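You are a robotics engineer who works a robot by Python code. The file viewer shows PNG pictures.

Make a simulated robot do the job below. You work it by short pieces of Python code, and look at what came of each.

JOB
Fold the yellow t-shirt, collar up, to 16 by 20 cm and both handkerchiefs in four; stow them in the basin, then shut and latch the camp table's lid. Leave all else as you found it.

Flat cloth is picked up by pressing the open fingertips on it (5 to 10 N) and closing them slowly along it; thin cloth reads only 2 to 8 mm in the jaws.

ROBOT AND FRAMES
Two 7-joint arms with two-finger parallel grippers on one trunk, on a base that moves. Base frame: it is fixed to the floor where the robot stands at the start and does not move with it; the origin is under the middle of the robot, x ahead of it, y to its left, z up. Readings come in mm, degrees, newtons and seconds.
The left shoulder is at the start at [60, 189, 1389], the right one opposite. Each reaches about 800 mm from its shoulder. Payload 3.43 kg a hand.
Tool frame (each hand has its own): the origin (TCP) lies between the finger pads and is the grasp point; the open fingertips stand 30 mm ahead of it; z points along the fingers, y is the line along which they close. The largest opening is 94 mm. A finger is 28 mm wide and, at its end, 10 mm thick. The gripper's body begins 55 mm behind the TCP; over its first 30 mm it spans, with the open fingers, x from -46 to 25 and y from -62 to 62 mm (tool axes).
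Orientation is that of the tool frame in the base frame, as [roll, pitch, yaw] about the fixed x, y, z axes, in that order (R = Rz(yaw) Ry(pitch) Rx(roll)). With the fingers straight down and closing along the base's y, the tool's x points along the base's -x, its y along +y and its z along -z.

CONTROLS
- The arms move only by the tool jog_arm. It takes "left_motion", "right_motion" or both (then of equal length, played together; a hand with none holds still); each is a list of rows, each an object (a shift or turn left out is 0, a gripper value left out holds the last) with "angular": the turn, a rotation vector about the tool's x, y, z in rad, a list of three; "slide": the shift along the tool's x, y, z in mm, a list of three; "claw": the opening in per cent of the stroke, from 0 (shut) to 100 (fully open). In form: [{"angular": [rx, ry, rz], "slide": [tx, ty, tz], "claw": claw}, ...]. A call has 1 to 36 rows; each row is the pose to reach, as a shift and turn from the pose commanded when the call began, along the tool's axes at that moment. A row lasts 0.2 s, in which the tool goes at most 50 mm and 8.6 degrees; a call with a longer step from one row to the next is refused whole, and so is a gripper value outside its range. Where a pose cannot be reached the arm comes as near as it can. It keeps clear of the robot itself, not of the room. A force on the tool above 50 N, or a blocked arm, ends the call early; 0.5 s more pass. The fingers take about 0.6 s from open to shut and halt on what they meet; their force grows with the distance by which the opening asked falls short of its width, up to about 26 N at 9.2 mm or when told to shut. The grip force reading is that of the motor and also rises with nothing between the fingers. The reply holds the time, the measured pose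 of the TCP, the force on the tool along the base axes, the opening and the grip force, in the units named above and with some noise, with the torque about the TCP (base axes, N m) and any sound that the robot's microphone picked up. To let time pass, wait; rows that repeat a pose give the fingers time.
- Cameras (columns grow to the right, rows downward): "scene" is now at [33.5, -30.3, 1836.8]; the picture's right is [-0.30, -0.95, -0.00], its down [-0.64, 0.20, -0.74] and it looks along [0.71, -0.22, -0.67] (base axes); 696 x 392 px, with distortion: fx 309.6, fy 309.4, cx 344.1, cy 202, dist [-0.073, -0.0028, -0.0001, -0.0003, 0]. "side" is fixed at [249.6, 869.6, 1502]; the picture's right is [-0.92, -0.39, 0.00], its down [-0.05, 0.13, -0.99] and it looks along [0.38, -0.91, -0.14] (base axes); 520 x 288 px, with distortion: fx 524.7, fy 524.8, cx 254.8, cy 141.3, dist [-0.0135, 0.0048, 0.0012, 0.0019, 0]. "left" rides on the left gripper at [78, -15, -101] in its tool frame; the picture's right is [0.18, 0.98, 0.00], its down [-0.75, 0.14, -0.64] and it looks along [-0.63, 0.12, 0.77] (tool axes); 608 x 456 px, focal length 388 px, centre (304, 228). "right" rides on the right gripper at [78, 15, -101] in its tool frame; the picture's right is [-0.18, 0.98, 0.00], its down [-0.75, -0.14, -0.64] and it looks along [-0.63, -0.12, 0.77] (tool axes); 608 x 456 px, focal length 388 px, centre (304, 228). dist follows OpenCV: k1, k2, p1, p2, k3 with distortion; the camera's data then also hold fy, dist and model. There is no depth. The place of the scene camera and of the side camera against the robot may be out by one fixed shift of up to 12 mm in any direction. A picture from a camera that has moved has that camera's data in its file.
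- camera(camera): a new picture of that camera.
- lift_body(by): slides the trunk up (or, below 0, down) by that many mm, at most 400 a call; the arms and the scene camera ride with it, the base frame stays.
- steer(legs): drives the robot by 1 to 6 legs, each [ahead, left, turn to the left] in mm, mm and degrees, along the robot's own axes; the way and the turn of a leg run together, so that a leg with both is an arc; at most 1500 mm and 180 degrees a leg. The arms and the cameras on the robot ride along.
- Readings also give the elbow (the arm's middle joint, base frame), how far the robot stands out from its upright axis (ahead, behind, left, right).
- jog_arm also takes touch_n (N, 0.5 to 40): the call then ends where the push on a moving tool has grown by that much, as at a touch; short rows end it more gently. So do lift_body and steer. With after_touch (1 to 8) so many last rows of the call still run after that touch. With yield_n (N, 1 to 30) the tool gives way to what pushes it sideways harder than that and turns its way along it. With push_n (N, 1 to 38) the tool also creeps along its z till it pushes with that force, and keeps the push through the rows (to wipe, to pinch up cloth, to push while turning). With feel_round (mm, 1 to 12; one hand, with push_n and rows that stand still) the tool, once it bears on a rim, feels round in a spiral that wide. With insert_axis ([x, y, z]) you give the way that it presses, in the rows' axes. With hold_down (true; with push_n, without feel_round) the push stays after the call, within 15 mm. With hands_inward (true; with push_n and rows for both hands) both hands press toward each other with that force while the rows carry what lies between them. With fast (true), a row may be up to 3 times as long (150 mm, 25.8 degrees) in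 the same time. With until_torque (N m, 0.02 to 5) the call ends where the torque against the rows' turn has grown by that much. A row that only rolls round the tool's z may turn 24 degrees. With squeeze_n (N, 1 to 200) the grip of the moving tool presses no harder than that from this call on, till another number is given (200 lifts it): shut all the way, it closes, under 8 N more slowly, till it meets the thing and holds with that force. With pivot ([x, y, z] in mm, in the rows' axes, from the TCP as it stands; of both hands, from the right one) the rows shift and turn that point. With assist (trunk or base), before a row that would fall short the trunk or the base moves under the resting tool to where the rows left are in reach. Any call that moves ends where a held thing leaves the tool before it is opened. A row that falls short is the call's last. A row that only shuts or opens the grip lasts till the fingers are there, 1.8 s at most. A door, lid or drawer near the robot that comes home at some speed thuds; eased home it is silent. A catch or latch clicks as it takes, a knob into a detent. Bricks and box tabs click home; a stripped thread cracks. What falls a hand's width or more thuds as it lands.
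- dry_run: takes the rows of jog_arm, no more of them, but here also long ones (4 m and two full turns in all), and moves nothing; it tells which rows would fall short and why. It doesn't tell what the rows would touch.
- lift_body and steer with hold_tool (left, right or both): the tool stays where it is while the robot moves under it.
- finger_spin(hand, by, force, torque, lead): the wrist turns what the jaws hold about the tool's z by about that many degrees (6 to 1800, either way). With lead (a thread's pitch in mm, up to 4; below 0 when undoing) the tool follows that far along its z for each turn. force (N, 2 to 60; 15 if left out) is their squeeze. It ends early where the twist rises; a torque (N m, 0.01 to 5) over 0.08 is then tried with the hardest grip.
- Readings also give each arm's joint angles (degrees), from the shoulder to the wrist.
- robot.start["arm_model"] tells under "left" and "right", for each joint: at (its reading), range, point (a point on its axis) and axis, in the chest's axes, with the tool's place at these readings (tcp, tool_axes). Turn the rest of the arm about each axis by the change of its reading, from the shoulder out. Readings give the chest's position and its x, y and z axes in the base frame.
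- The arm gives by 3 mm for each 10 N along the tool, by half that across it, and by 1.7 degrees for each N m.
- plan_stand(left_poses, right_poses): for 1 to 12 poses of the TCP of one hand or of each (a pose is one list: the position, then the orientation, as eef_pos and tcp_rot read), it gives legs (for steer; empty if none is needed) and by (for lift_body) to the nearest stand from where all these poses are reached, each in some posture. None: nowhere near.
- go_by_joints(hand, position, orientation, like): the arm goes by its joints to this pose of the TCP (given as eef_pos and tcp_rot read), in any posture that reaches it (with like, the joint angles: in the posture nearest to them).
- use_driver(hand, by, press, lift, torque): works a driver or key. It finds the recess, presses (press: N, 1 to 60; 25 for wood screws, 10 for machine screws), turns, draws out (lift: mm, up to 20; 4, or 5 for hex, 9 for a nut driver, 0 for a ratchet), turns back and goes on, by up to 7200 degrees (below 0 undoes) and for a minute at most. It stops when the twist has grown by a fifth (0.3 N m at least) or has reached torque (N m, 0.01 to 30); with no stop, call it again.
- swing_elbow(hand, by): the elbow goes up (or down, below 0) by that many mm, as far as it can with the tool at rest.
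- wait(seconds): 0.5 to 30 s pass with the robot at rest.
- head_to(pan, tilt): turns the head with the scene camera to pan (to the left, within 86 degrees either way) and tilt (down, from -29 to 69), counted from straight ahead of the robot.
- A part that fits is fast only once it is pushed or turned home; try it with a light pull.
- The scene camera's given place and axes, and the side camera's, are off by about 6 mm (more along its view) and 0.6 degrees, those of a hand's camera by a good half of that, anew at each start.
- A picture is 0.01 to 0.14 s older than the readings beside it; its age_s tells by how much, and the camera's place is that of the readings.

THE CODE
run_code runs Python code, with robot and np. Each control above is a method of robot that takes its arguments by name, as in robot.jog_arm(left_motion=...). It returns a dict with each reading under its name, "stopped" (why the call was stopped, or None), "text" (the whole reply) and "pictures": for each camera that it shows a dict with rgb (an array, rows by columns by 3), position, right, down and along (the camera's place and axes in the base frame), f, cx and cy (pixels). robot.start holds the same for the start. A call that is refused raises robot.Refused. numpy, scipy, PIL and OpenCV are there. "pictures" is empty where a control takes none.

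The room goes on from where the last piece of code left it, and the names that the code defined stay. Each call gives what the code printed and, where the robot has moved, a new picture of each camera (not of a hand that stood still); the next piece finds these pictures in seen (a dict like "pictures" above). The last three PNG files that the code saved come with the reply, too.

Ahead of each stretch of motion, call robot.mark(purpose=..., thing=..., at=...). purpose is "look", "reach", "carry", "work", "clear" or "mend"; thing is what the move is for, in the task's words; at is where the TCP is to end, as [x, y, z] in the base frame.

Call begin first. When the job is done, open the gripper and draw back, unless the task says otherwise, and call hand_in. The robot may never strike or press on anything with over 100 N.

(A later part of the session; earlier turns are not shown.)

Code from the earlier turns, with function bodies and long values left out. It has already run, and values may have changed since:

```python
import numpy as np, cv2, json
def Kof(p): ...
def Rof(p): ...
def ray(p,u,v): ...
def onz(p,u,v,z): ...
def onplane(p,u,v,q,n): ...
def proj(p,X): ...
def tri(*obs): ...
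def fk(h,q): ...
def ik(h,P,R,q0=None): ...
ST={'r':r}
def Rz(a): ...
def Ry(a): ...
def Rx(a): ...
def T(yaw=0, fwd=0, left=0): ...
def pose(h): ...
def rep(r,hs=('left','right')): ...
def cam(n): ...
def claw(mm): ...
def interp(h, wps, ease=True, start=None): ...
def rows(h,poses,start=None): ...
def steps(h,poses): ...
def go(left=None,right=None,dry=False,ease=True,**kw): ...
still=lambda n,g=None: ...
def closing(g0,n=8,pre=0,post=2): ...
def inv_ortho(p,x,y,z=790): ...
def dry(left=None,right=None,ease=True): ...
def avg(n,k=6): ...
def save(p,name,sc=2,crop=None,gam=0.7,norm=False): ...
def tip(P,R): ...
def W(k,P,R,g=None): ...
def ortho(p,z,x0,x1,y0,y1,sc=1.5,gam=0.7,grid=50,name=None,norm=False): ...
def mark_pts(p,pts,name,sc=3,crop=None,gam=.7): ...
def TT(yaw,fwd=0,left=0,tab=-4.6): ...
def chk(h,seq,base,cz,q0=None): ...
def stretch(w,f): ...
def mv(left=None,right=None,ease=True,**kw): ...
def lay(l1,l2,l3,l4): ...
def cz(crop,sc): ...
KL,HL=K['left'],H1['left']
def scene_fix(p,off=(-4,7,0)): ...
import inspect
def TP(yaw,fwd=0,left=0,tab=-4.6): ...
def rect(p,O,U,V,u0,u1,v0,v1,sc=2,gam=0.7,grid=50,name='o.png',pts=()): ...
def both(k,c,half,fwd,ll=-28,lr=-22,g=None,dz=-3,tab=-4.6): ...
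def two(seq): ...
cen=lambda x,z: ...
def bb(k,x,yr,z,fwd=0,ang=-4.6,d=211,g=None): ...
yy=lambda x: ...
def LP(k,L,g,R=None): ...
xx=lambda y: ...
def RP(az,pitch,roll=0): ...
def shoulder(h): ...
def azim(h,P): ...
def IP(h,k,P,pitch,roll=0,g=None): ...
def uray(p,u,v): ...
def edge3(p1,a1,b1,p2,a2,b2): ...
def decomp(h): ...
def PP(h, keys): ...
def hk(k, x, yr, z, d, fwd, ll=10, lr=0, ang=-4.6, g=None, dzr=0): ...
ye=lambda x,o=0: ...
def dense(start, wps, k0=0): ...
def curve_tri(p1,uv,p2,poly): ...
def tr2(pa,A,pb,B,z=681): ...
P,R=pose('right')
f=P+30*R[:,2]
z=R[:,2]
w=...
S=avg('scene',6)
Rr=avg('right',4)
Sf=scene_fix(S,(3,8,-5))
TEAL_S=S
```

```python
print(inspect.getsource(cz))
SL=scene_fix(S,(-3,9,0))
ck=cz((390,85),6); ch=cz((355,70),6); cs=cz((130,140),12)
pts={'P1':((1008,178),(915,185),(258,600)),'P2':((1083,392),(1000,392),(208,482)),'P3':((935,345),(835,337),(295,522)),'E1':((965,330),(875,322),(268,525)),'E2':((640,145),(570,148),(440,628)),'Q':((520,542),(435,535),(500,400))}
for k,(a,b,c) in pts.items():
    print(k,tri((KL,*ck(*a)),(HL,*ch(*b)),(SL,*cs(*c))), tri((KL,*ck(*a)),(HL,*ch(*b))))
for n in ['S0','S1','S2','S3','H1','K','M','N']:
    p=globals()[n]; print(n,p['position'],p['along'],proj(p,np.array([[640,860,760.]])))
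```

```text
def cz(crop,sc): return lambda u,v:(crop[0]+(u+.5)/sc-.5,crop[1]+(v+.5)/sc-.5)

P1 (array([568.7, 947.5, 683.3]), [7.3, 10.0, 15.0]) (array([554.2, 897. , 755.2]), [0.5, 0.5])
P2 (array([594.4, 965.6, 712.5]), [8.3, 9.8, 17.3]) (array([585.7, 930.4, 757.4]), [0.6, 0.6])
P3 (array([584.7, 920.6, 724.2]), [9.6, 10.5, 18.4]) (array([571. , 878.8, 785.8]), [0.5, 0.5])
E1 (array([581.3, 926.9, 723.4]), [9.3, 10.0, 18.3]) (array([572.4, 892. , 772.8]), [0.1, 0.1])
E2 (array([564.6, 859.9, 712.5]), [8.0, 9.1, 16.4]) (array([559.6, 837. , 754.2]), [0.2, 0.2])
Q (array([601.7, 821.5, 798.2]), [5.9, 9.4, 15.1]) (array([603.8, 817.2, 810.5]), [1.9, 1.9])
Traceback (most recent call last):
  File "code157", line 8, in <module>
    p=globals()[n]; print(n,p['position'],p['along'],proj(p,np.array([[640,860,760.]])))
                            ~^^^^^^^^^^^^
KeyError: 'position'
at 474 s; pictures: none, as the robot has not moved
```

```python
robot.mark(purpose='reach',thing='red handkerchief',at=[560,850,930])
r=rep(robot.steer(legs=[[0,440,0]]))
w=[W(12,[545,860,900],T(10,2,4),30)]
mv(w,None)
L1=avg('left',4); S=avg('scene',6)
save(L1,'a.png',2)
```

```text
t 476.6 stopped None base [139.3, 493.9, -0.1] chestz 1229.0
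  left [528.7, 736.2, 1005.2] [173.8, -2.1, 135.0] F [0.1, 0.3, 0.4] gap 23.9 0.0 q [6.0, 40.4, -7.1, 133.0, -28.6, 11.5, -23.1]
  right [472.5, 143.0, 899.6] [176.8, -3.6, 175.4] F [0.1, -0.4, 0.1] gap 24.5 0.1 q [31.6, 34.6, 40.9, 94.9, 4.8, 14.2, -31.7]
  >> stops so far: 1, the hardest at 53 N
t 479.8 stopped None base [139.3, 493.8, -0.1] chestz 1229.0
  left [543.6, 859.5, 929.3] [176.2, 2.5, -170.4] F [0.2, 0.1, 0.6] gap 29.8 0.0 q [25.8, 55.6, -4.2, 115.8, -17.4, 9.7, 1.2]
  >> left joints allow a turn about the tool's z of: [170.0, -170.0]
  >> stops so far: 1, the hardest at 53 N
at 480 s; pictures: scene, right, left, side, a.png
```

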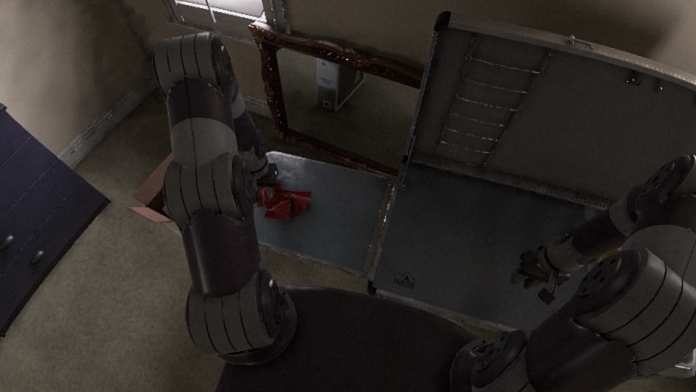

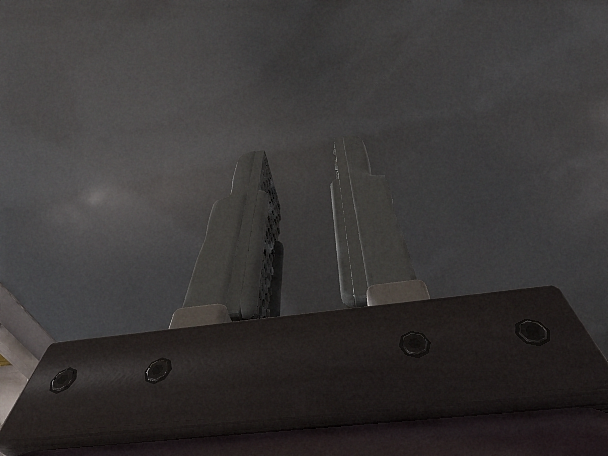

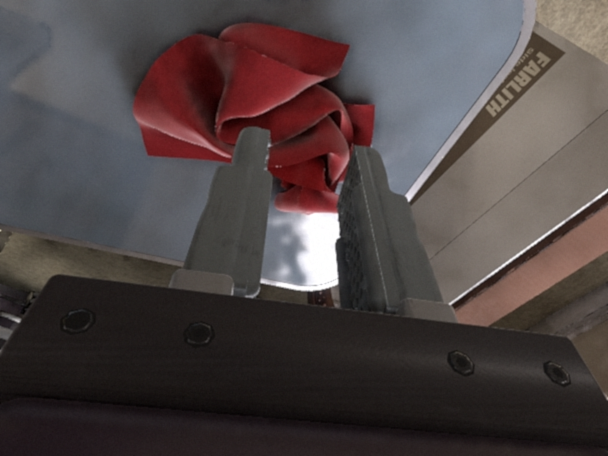

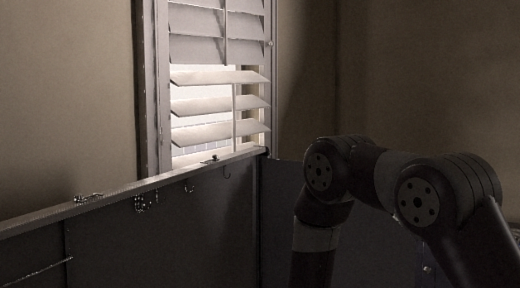

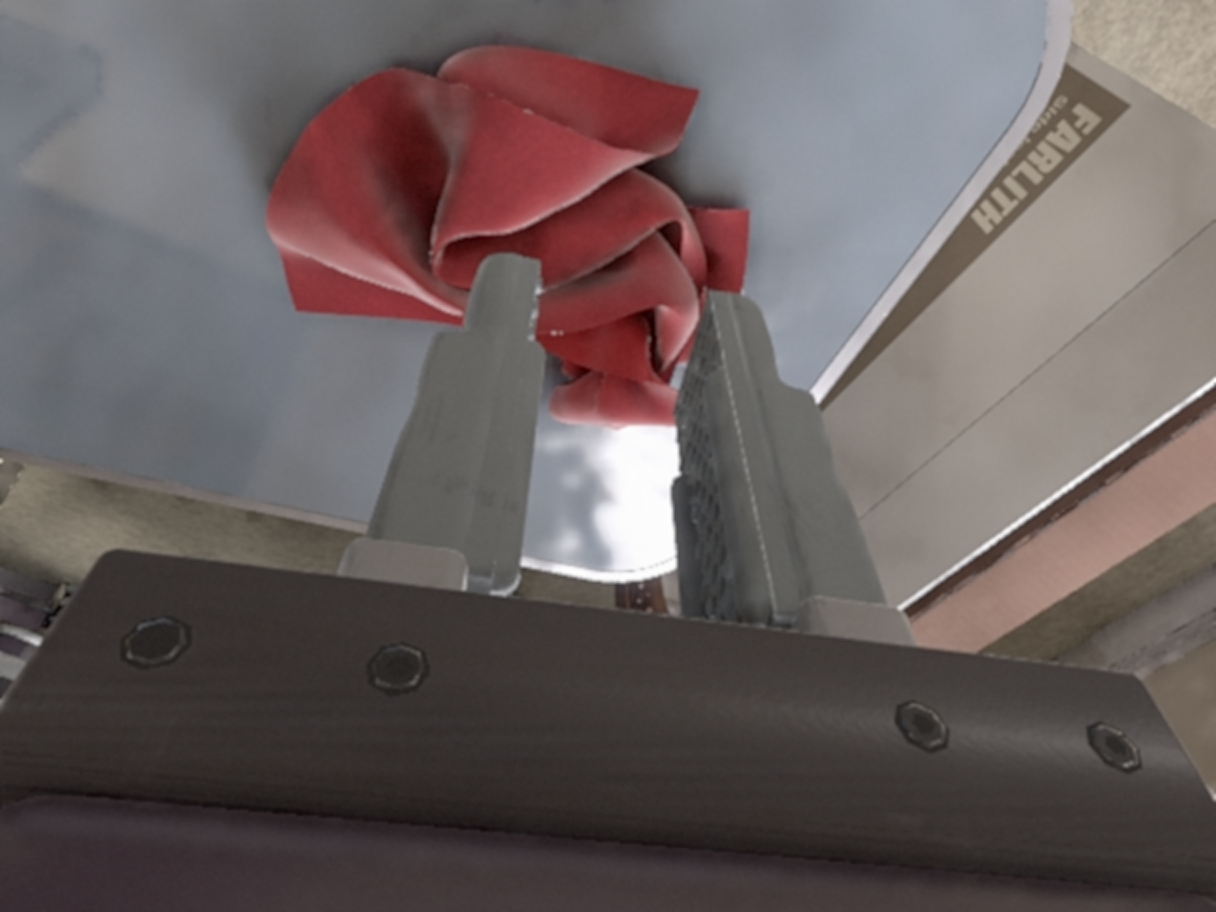

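```python
save(L1,'a.png',5,crop=(125,10,395,225))
RS1=S
save(S,'s.png',12,crop=(245,170,325,235))
save(KL,'b.png',5,crop=(380,85,608,270))
```

```text
at 480 s; pictures: a.png, s.png, b.png
```

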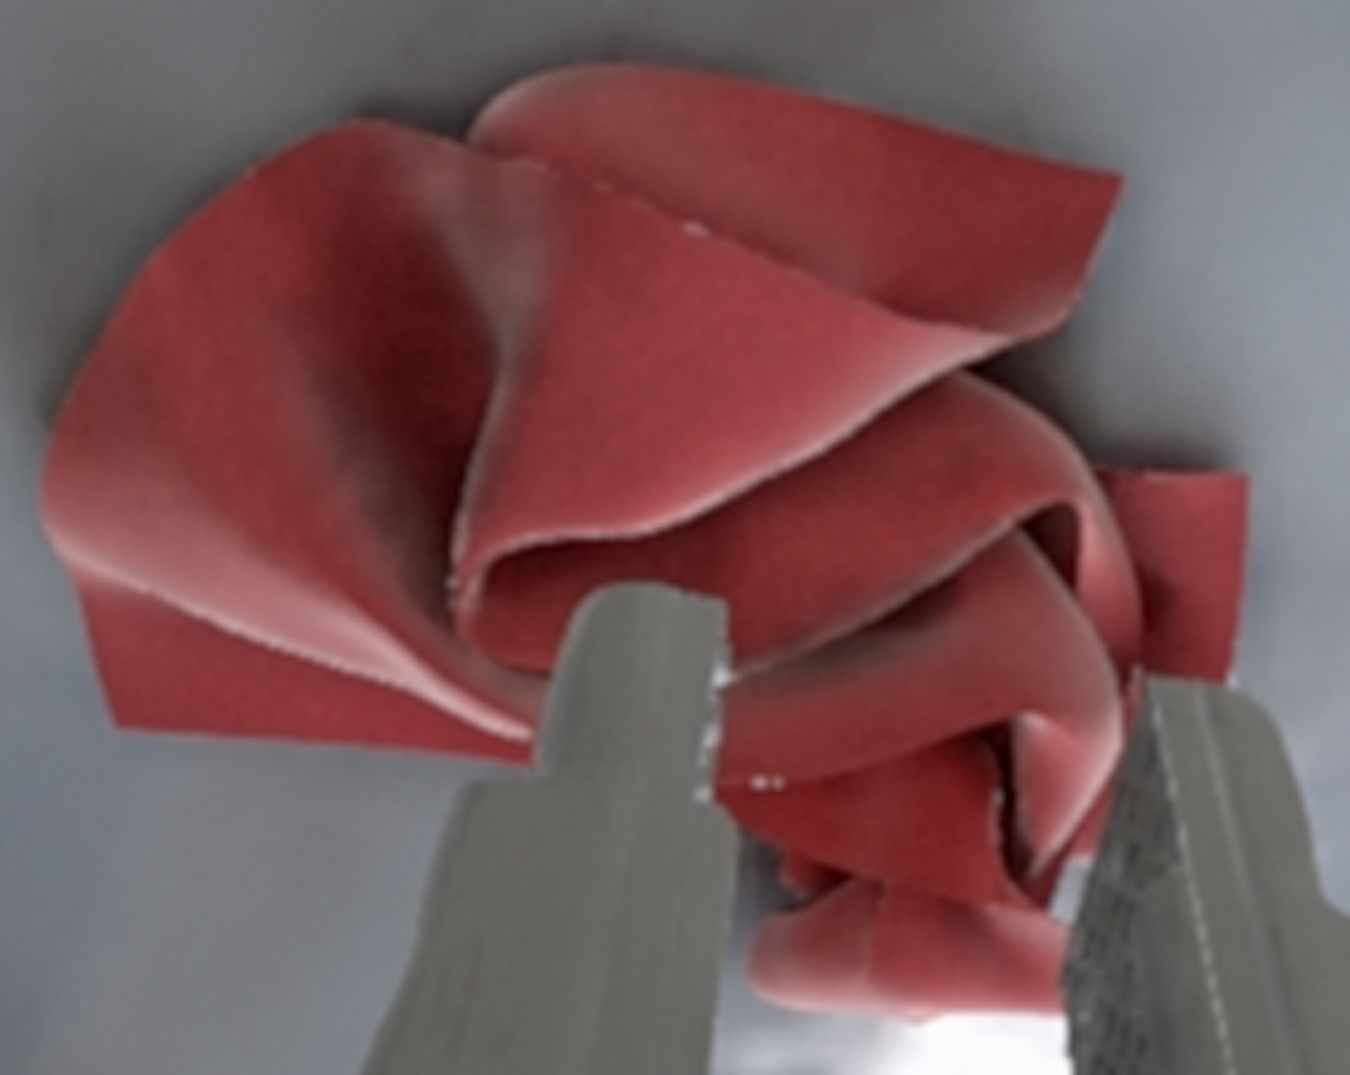

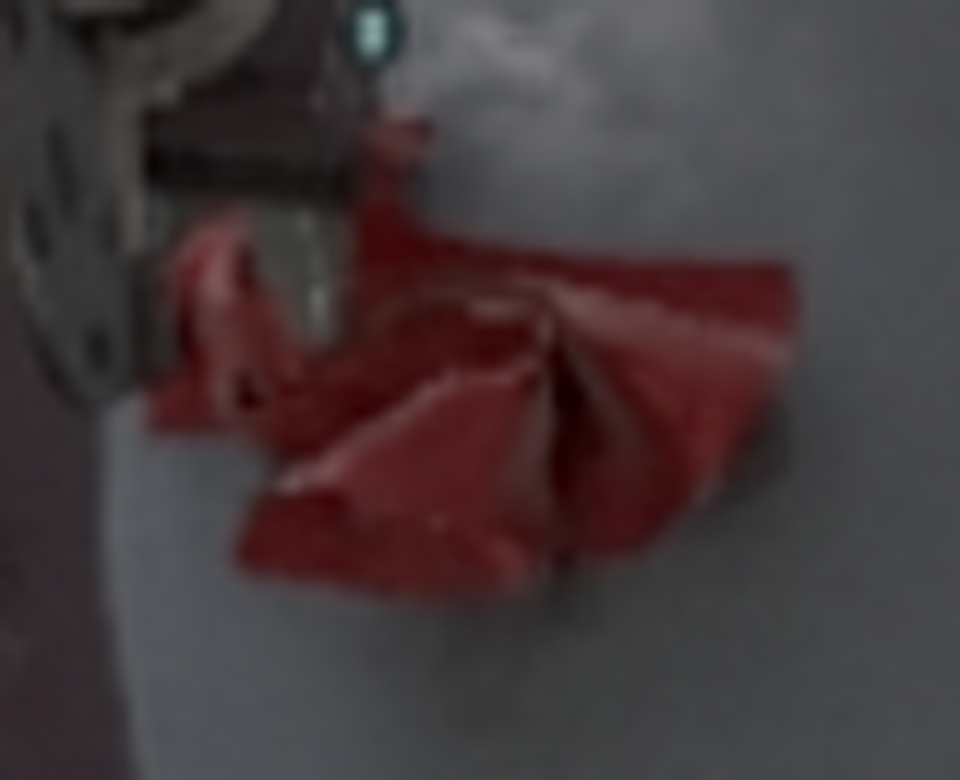

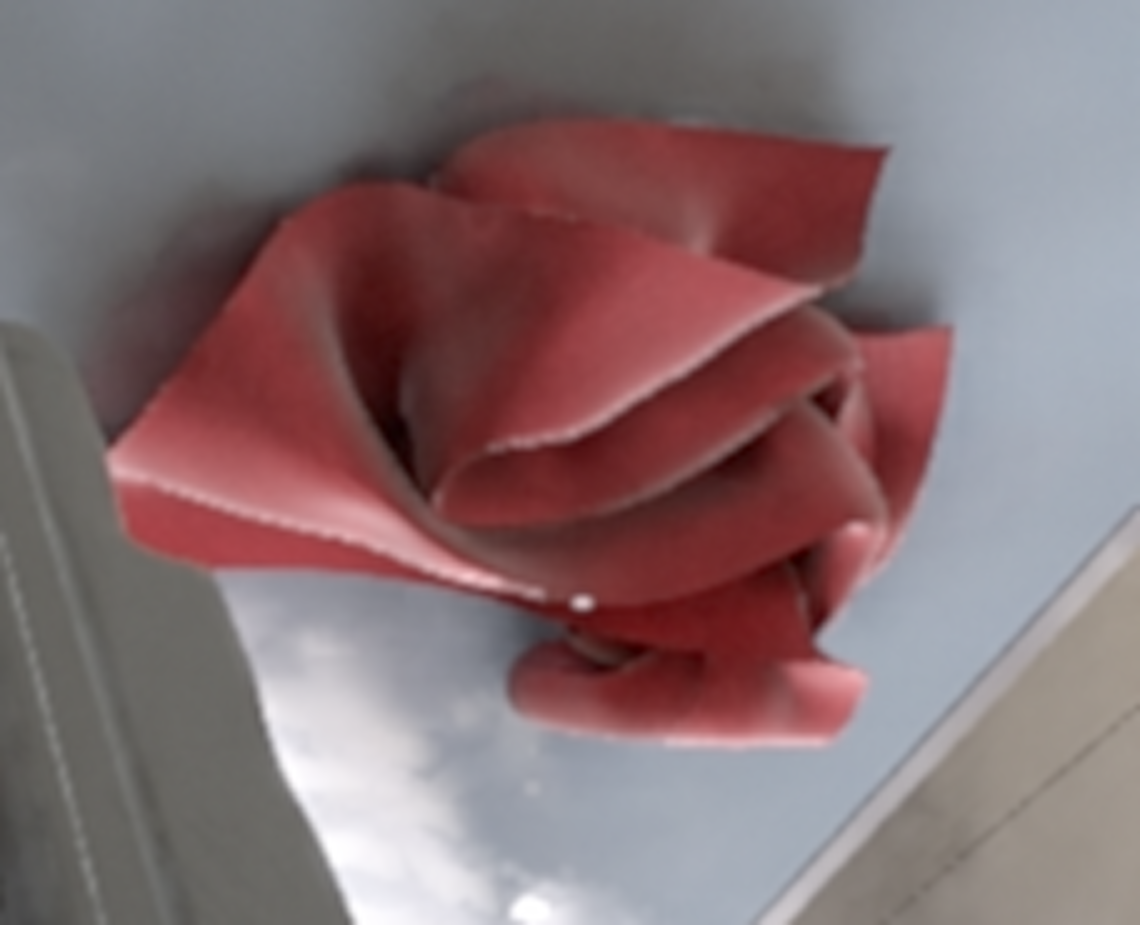

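```python
c1=cz((125,10),5); ck5=cz((380,85),5); cs=cz((245,170),12); SL=scene_fix(S,(-3,9,0))
pts={'P1':((1124,175),(890,147),(235,570)),'P2':((1249,474),(954,325),(148,432)),'E1':((1070,312),(858,275),(255,505)),'P3':((1000,342),(822,290),(285,487)),'E2':((630,63),(580,120),(440,603)),'P5':((113,727),None,(798,265)),'F':((42,510),None,(795,355))}
for k,(a,b,c) in pts.items():
    o=[(L1,*c1(*a))]
    print(k,'hand',tri(o[0],(KL,*ck5(*b))) if b else None,'scene',tri(o[0],(SL,*cs(*c))),'on742',onz(L1,*c1(*a),742))
ortho(L1,745,500,760,700,980,sc=3,name='o.png')
ortho(SL,745,500,760,700,980,sc=3,name='o2.png')
ortho(KL,745,500,760,700,980,sc=3,name='o3.png')
```

```text
P1 hand (array([543.5, 898.8, 752.4]), [10.4, 10.4]) scene (array([539.4, 905.4, 728.3]), [1.0, 1.0]) on742 [535.4 902.4 742. ]
P2 hand (array([578.8, 939. , 745.2]), [10.1, 10.1]) scene (array([572.1, 943. , 734.3]), [0.0, 0.0]) on742 [569.3 939.9 742. ]
E1 hand (array([560.3, 895. , 768.6]), [12.8, 12.8]) scene (array([558.7, 905.5, 732.2]), [0.3, 0.3]) on742 [555.4 903.  742. ]
P3 hand (array([564.8, 887.5, 771.3]), [11.3, 11.3]) scene (array([562.8, 895.4, 741.2]), [0.4, 0.4]) on742 [562.9 895.  742. ]
E2 hand (array([548.6, 832.7, 759.5]), [8.6, 8.6]) scene (array([537.8, 835.1, 754. ]), [3.6, 3.6]) on742 [544.5 834.  742. ]
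P5 hand None scene (array([669.5, 779.6, 741.6]), [1.1, 1.1]) on742 [670.6 779.8 742. ]
F hand None scene (array([632.5, 767.9, 749.8]), [2.3, 2.3]) on742 [634.6 766.3 742. ]
at 480 s; pictures: o.png, o2.png, o3.png
```

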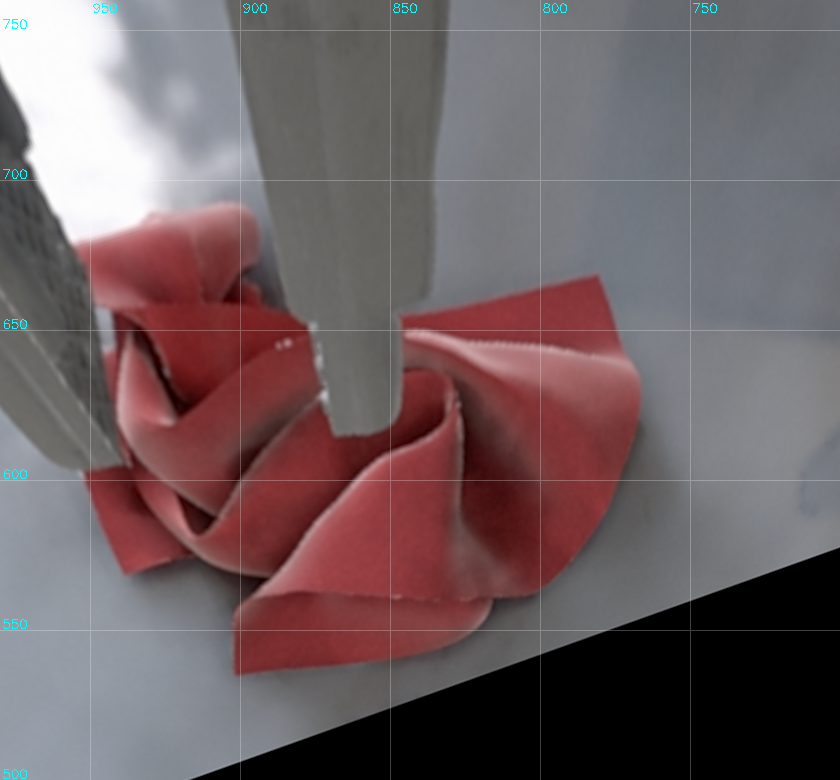

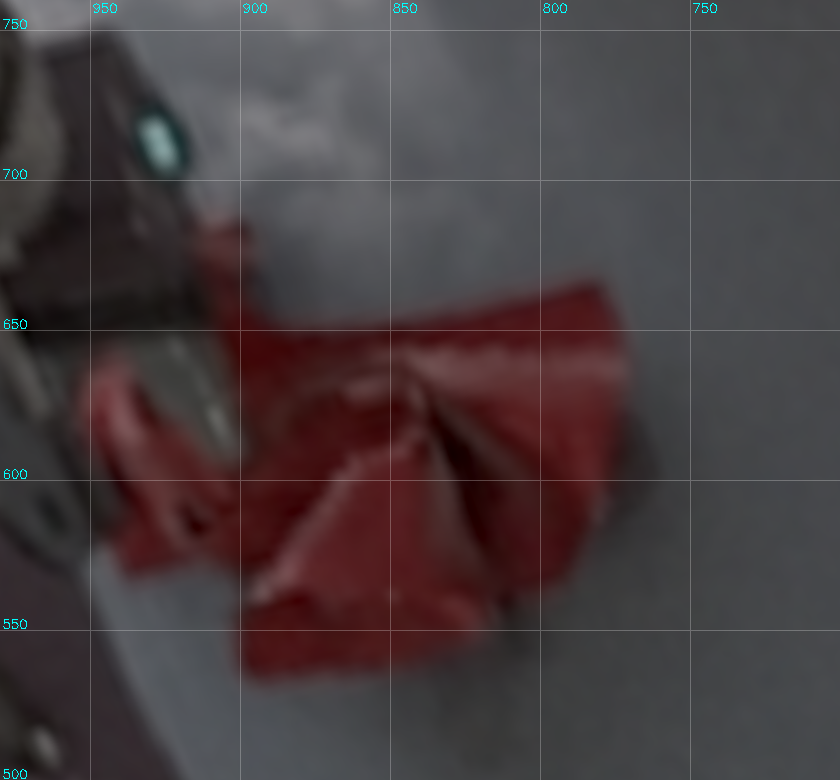

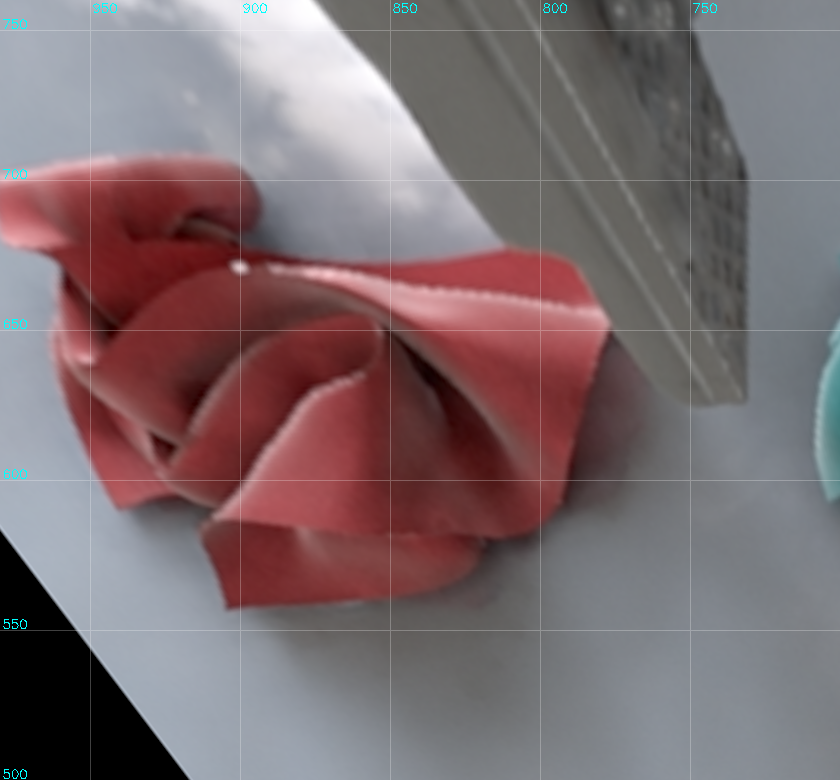

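```python
print(shoulder('left'),shoulder('right'))
print([l for l in ST['r']['text'].split('\n') if 'stands out' in l])
ortho(SL,792,300,900,100,1100,sc=1.2,name='o.png')
ortho(SL,0,100,1100,200,1500,sc=0.9,name='o2.png',grid=100)
save(S,'s.png',2,gam=0.55)
```

```text
[ 202.4  684.6 1228.9] [ 201.6  307.6 1228.9]
['stands out: [450.0, 260.0, 410.0, 410.0]']
at 480 s; pictures: o.png, o2.png, s.png
```

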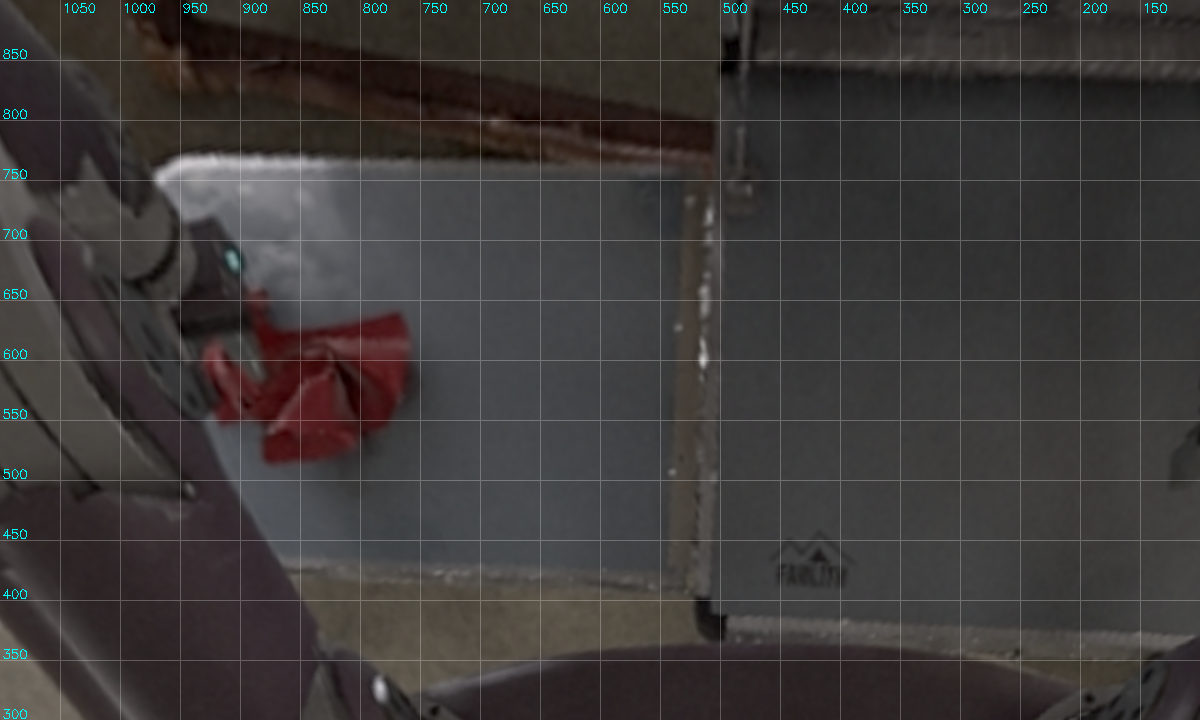

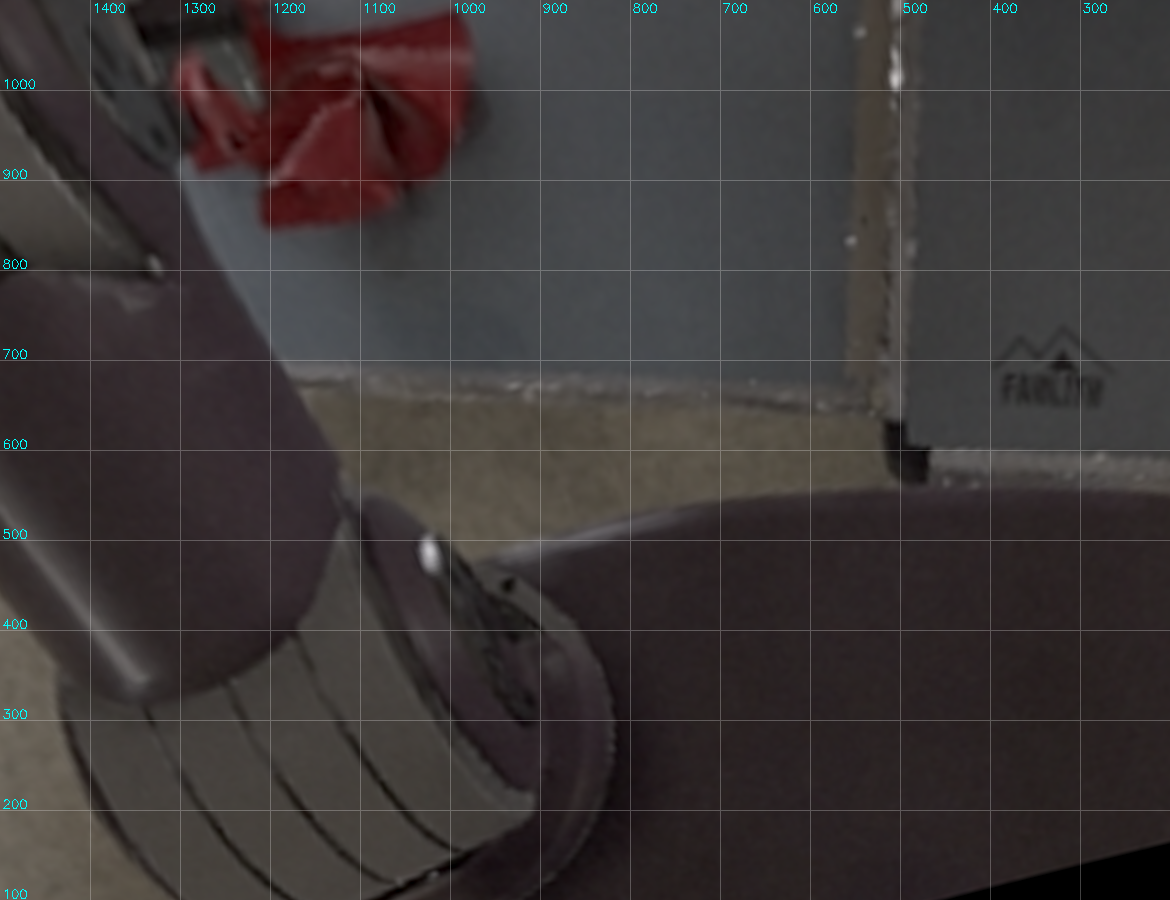

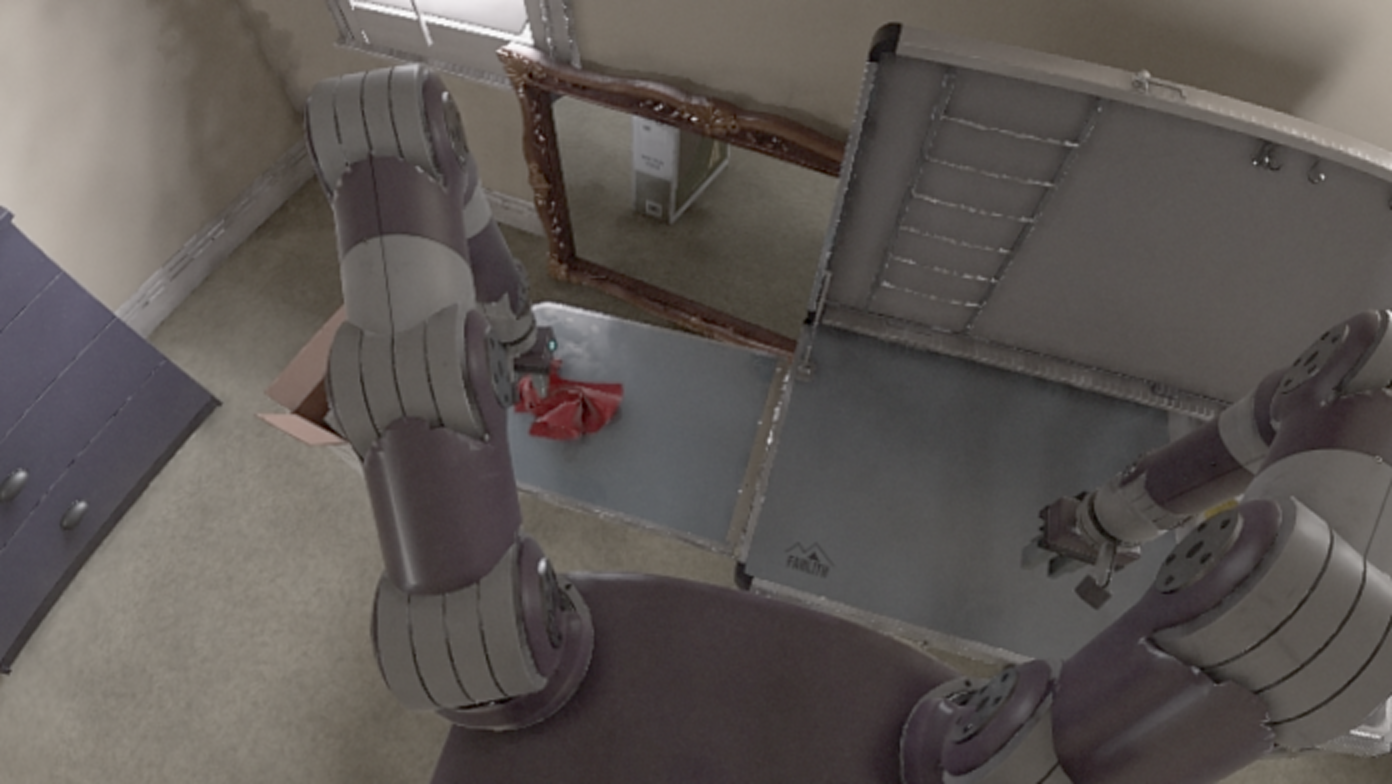

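```python
for b in [(145,720),(145,750),(145,780),(145,810)]:
    Rs=[(tip([600,700,900],T(y)),T(y)) for y in (0,45,90,135)]+[(tip([655,790,830],T(170)),T(170)),(tip([667,797,737],T(185)),T(185)),(tip([650,770,900],T(160)),T(160)),(tip([600,700,1050],T(120)),T(120)),(tip([580,680,1080],T(90)),T(90))]
    Ls=[(tip([539,885,830],T(3)),T(3)),(tip([539,885,742],T(3)),T(3)),(tip([550,900,900],T(-30)),T(-30)),(tip([570,930,1080],T(-90)),T(-90))]
    print(b,chk('right',Rs,b,1229)); print('   ',chk('left',Ls,b,1229))
# drift check with the lid's ladder, seen from both stands
A=scene_fix(TEAL_S,(-3,9,0))
ortho(A,792,300,900,-300,600,sc=1.2,name='o.png'); ortho(SL,792,300,900,-300,600,sc=1.2,name='o2.png')
```

```text
(145, 720) [(0, 0, 28, 0, 23), (0, 0, 28, 0, -22), (0, 0, 28, 0, -67), (0, 0, 28, 0, -112), (0, 0, 42, 0, -140), (0, 0, 53, 0, -155), (0, 0, 40, 0, -132), (0, 0, 43, 0, -97), (0, 0, 44, 0, -69)]
    [(0, 0, 0, -7, 14), (0, 0, 0, -9, 16), (0, 0, 12, 0, -28), (0, 0, 41, 0, -93)]
(145, 750) [(0, 0, 26, 0, 19), (0, 0, 26, 0, -26), (0, 0, 26, 0, -71), (0, 0, 27, 0, -116), (0, 0, 39, 0, -143), (0, 0, 45, 0, -158), (0, 0, 38, 0, -135), (0, 0, 43, 0, -101), (0, 0, 44, 0, -73)]
    [(0, 0, 1, -2, 14), (0, 0, -3, 1, 12), (0, 0, 9, 0, -23), (0, 0, 39, 0, -88)]
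(145, 780) [(0, 0, 25, 0, 15), (0, 0, 25, 0, -30), (0, 0, 25, 0, -75), (0, 0, 25, 0, -120), (0, 0, 36, 0, -146), (0, 0, 40, 0, -161), (0, 0, 36, 0, -138), (0, 0, 42, 0, -105), (0, 0, 44, 0, -77)]
    [(0, 0, 2, -1, 18), (0, 0, -2, 1, 16), (0, 0, 10, 0, -18), (0, 0, 39, 0, -84)]
(145, 810) [(0, 0, 24, 0, 11), (0, 0, 24, 0, -34), (0, 0, 24, 0, -79), (0, 0, 24, 0, -124), (0, 0, 33, 0, -150), (0, 0, 36, 0, -164), (0, 0, 34, 0, -142), (0, 0, 41, 0, -109), (0, 0, 43, 0, -81)]
    [(0, 0, 4, 0, 22), (0, 0, 0, -3, 25), (0, 0, 11, 0, -14), (0, 0, 40, 0, -79)]
at 480 s; pictures: o.png, o2.png
```

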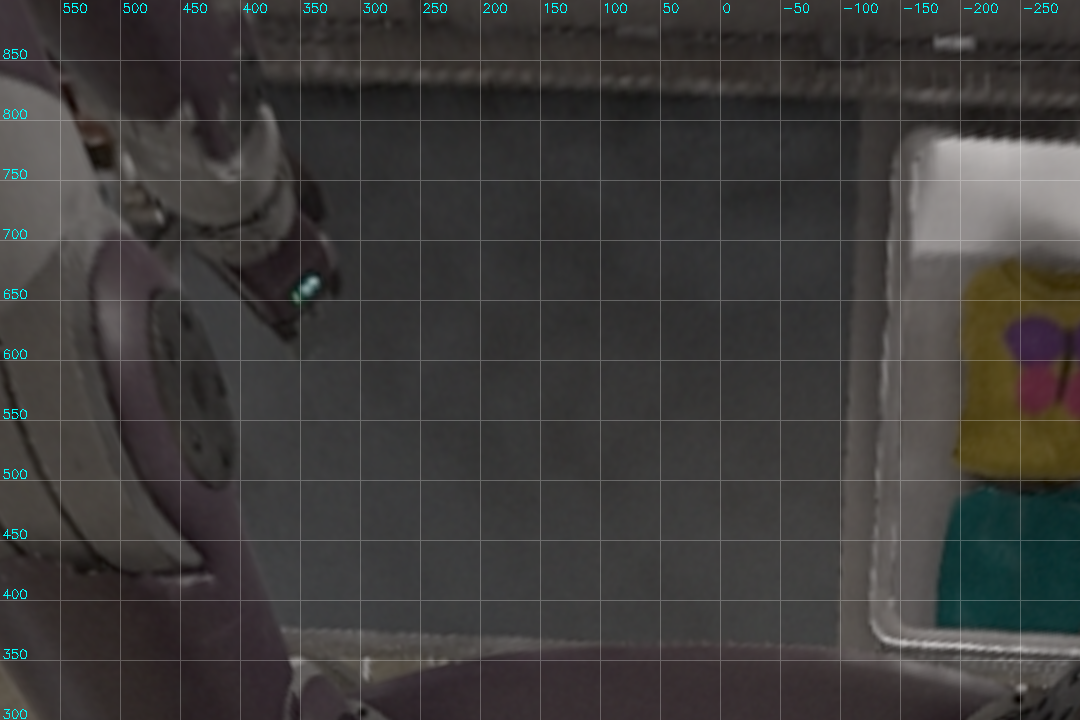

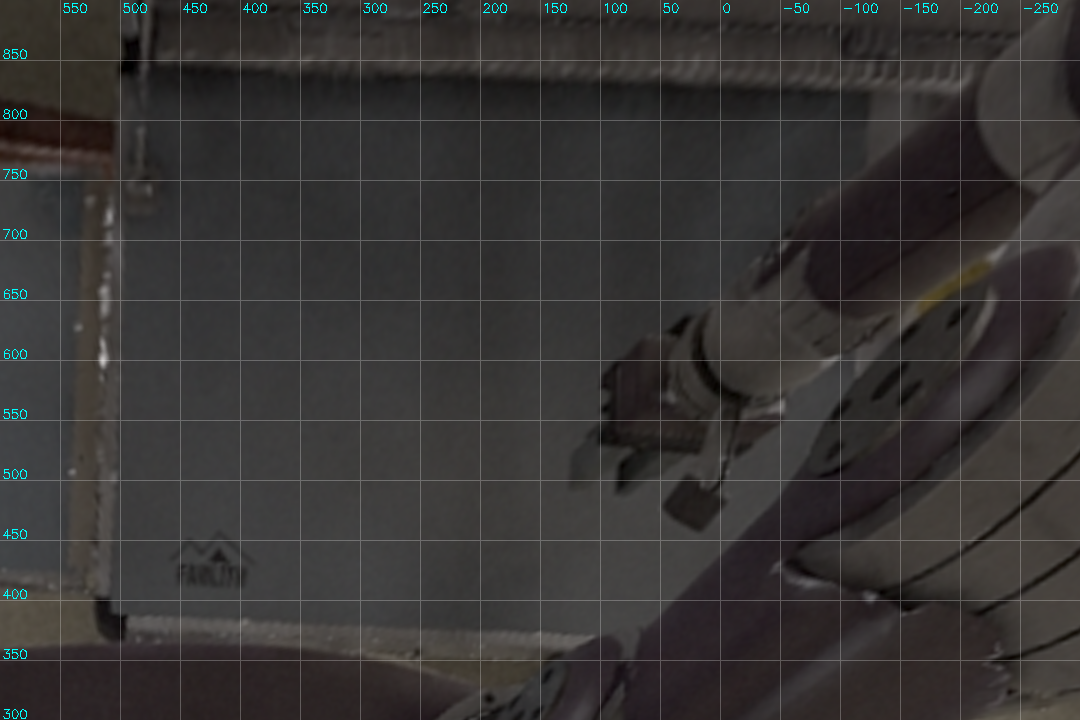

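```python
robot.mark(purpose='reach',thing='red handkerchief',at=[667,797,865])
r=rep(robot.steer(legs=[[4,286,0]],hold_tool='left'))
P,R=pose('right'); f=P+30*R[:,2]
wr=dense((f,R,24),[(8,[540,560,880],T(52),25),(16,[625,700,875],T(115),26),(24,[667,795,835],T(174),26)])
P,R=pose('left'); f=P+30*R[:,2]
wl=dense((f,R,30),[(24,[537,886,830],T(3),26)])
if dry(wl,wr,False): go(wl,wr,ease=False)
L2=avg('left',4); R2=avg('right',4)
save(L2,'a.png',2); save(R2,'b.png',2)
```

```text
t 486.1 stopped None base [141.8, 785.4, -0.2] chestz 1231.3
  left [543.4, 855.1, 930.2] [176.2, 2.5, -170.3] F [0.1, 0.4, 0.3] gap 29.8 0.0 q [-20.9, 45.9, 12.9, 110.2, -23.4, 11.5, 53.7]
  right [476.6, 426.9, 899.8] [176.8, -3.6, 175.4] F [0.1, -0.2, 0.4] gap 24.5 0.0 q [31.6, 34.9, 41.0, 94.7, 4.9, 14.0, -31.8]
  >> stops so far: 1, the hardest at 53 N
t 492.1 stopped None base [141.8, 785.3, -0.2] chestz 1231.2
  left [536.2, 887.4, 859.7] [-179.9, 0.3, -177.1] F [0.5, 0.1, 0.0] gap 26.7 0.1 q [-13.7, 62.6, 3.8, 113.1, -20.2, 0.0, 36.9]
  right [667.3, 795.5, 865.1] [179.6, 0.0, -5.9] F [-0.4, -0.1, 0.2] gap 24.5 0.0 q [-24.2, 68.6, 19.5, 52.9, -0.6, 39.0, -149.6]
  >> left joints allow a turn about the tool's z of: [350.0, -320.0]
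  >> right joints allow a turn about the tool's z of: [320.0, -20.0]
  >> stops so far: 1, the hardest at 53 N
at 492 s; pictures: scene, right, left, side, a.png, b.png
```

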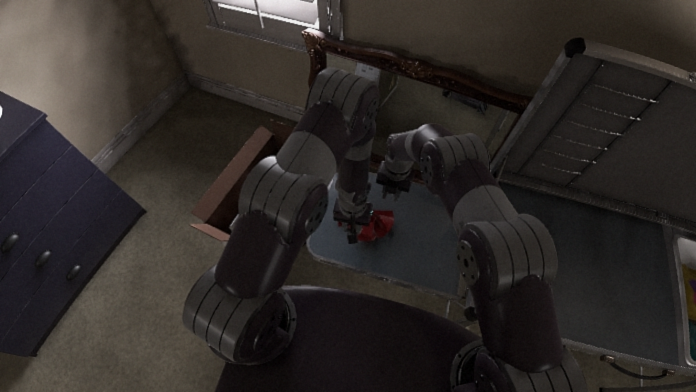

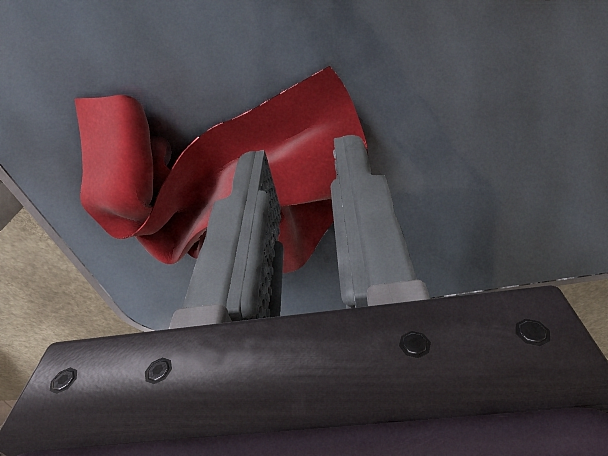

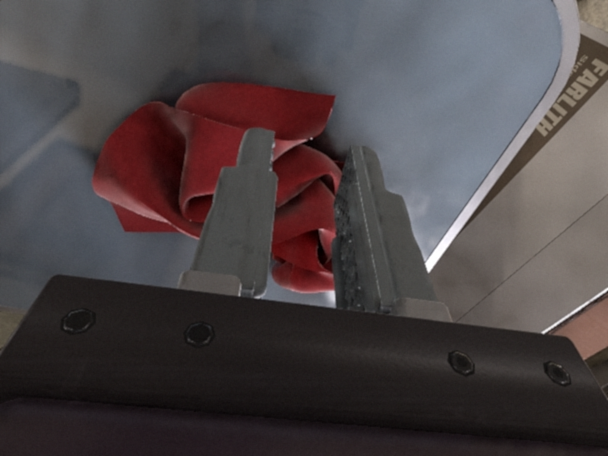

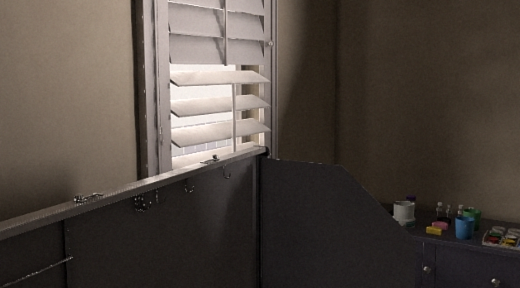

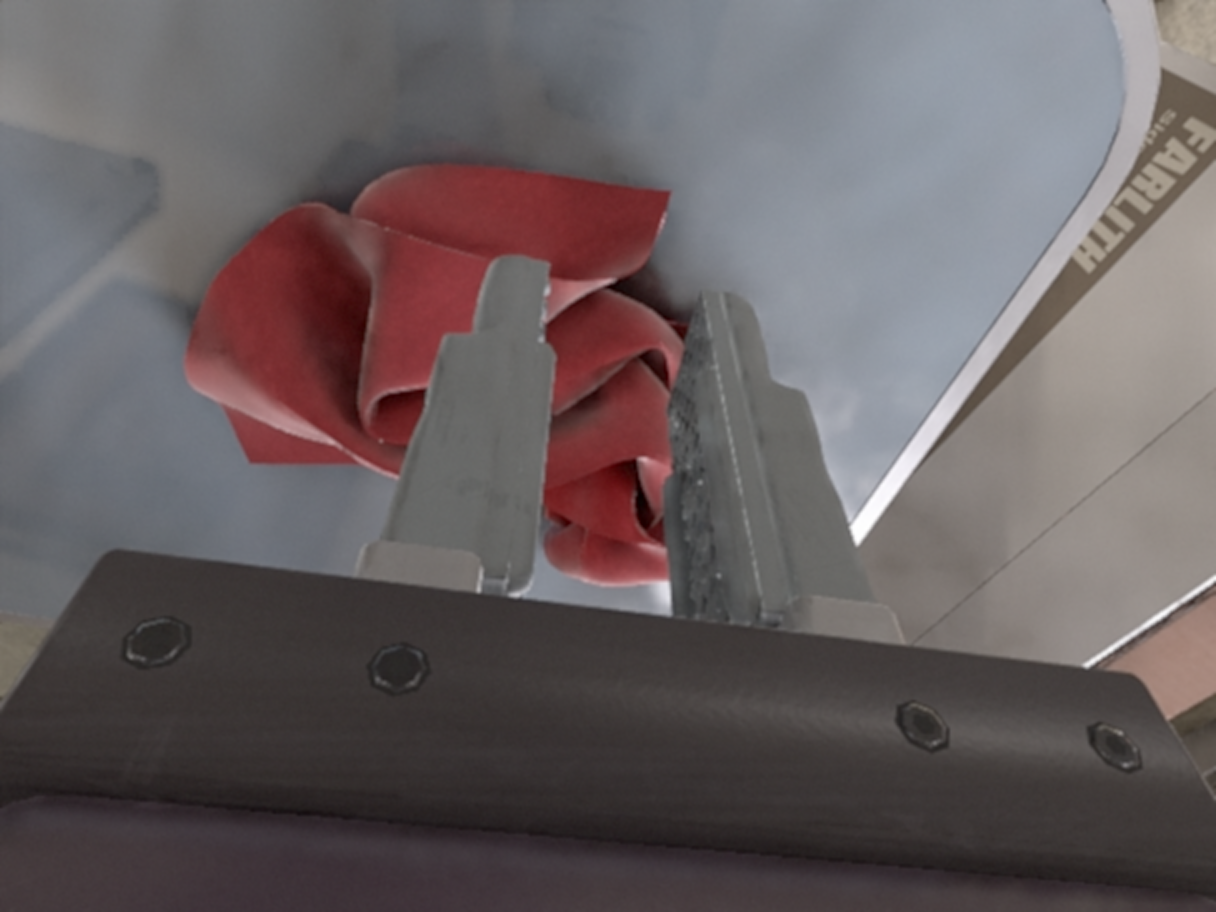

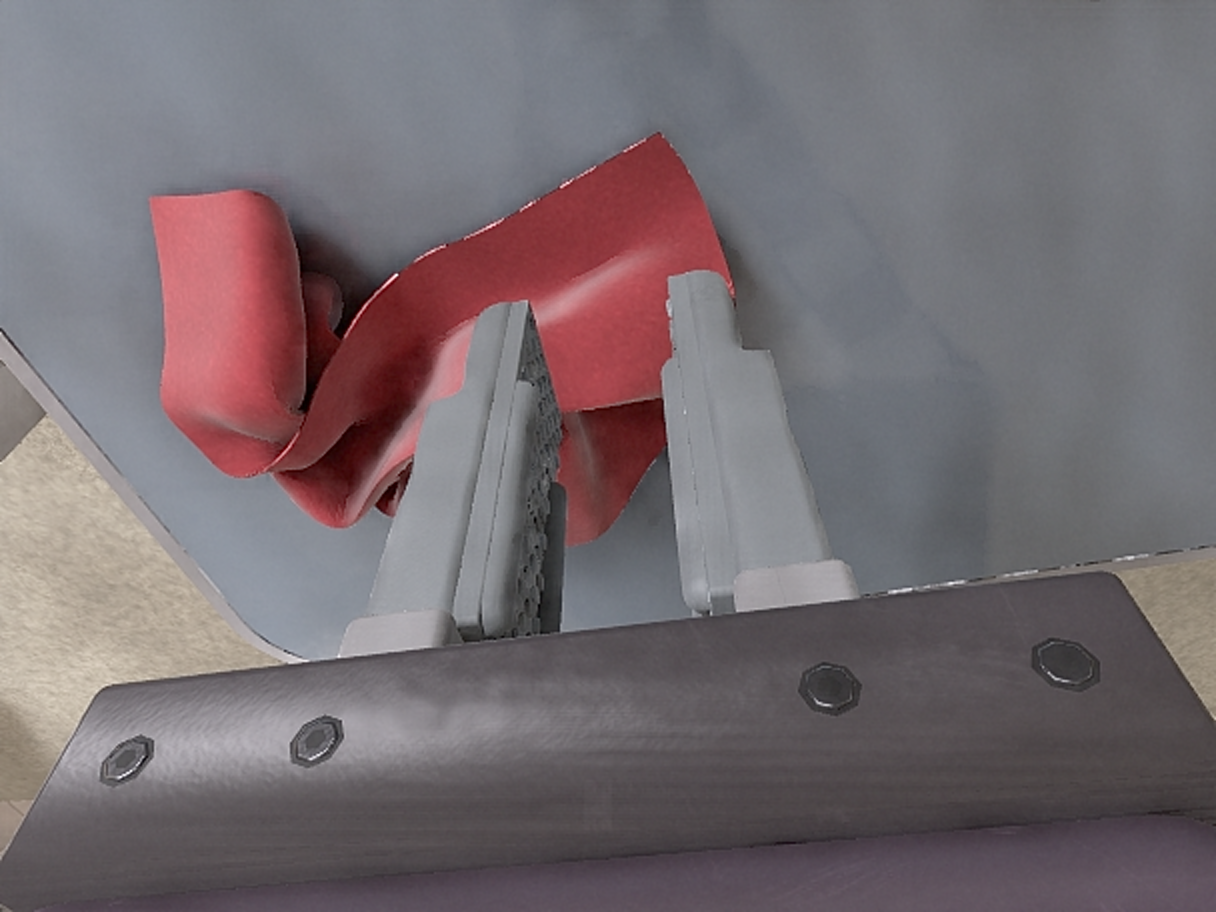

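```python
save(L2,'a.png',5,crop=(85,65,355,305)); save(R2,'b.png',4,crop=(60,50,390,290))
ortho(L2,744,500,720,740,980,sc=4,name='o.png',grid=25)
```

```text
at 492 s; pictures: a.png, b.png, o.png
```

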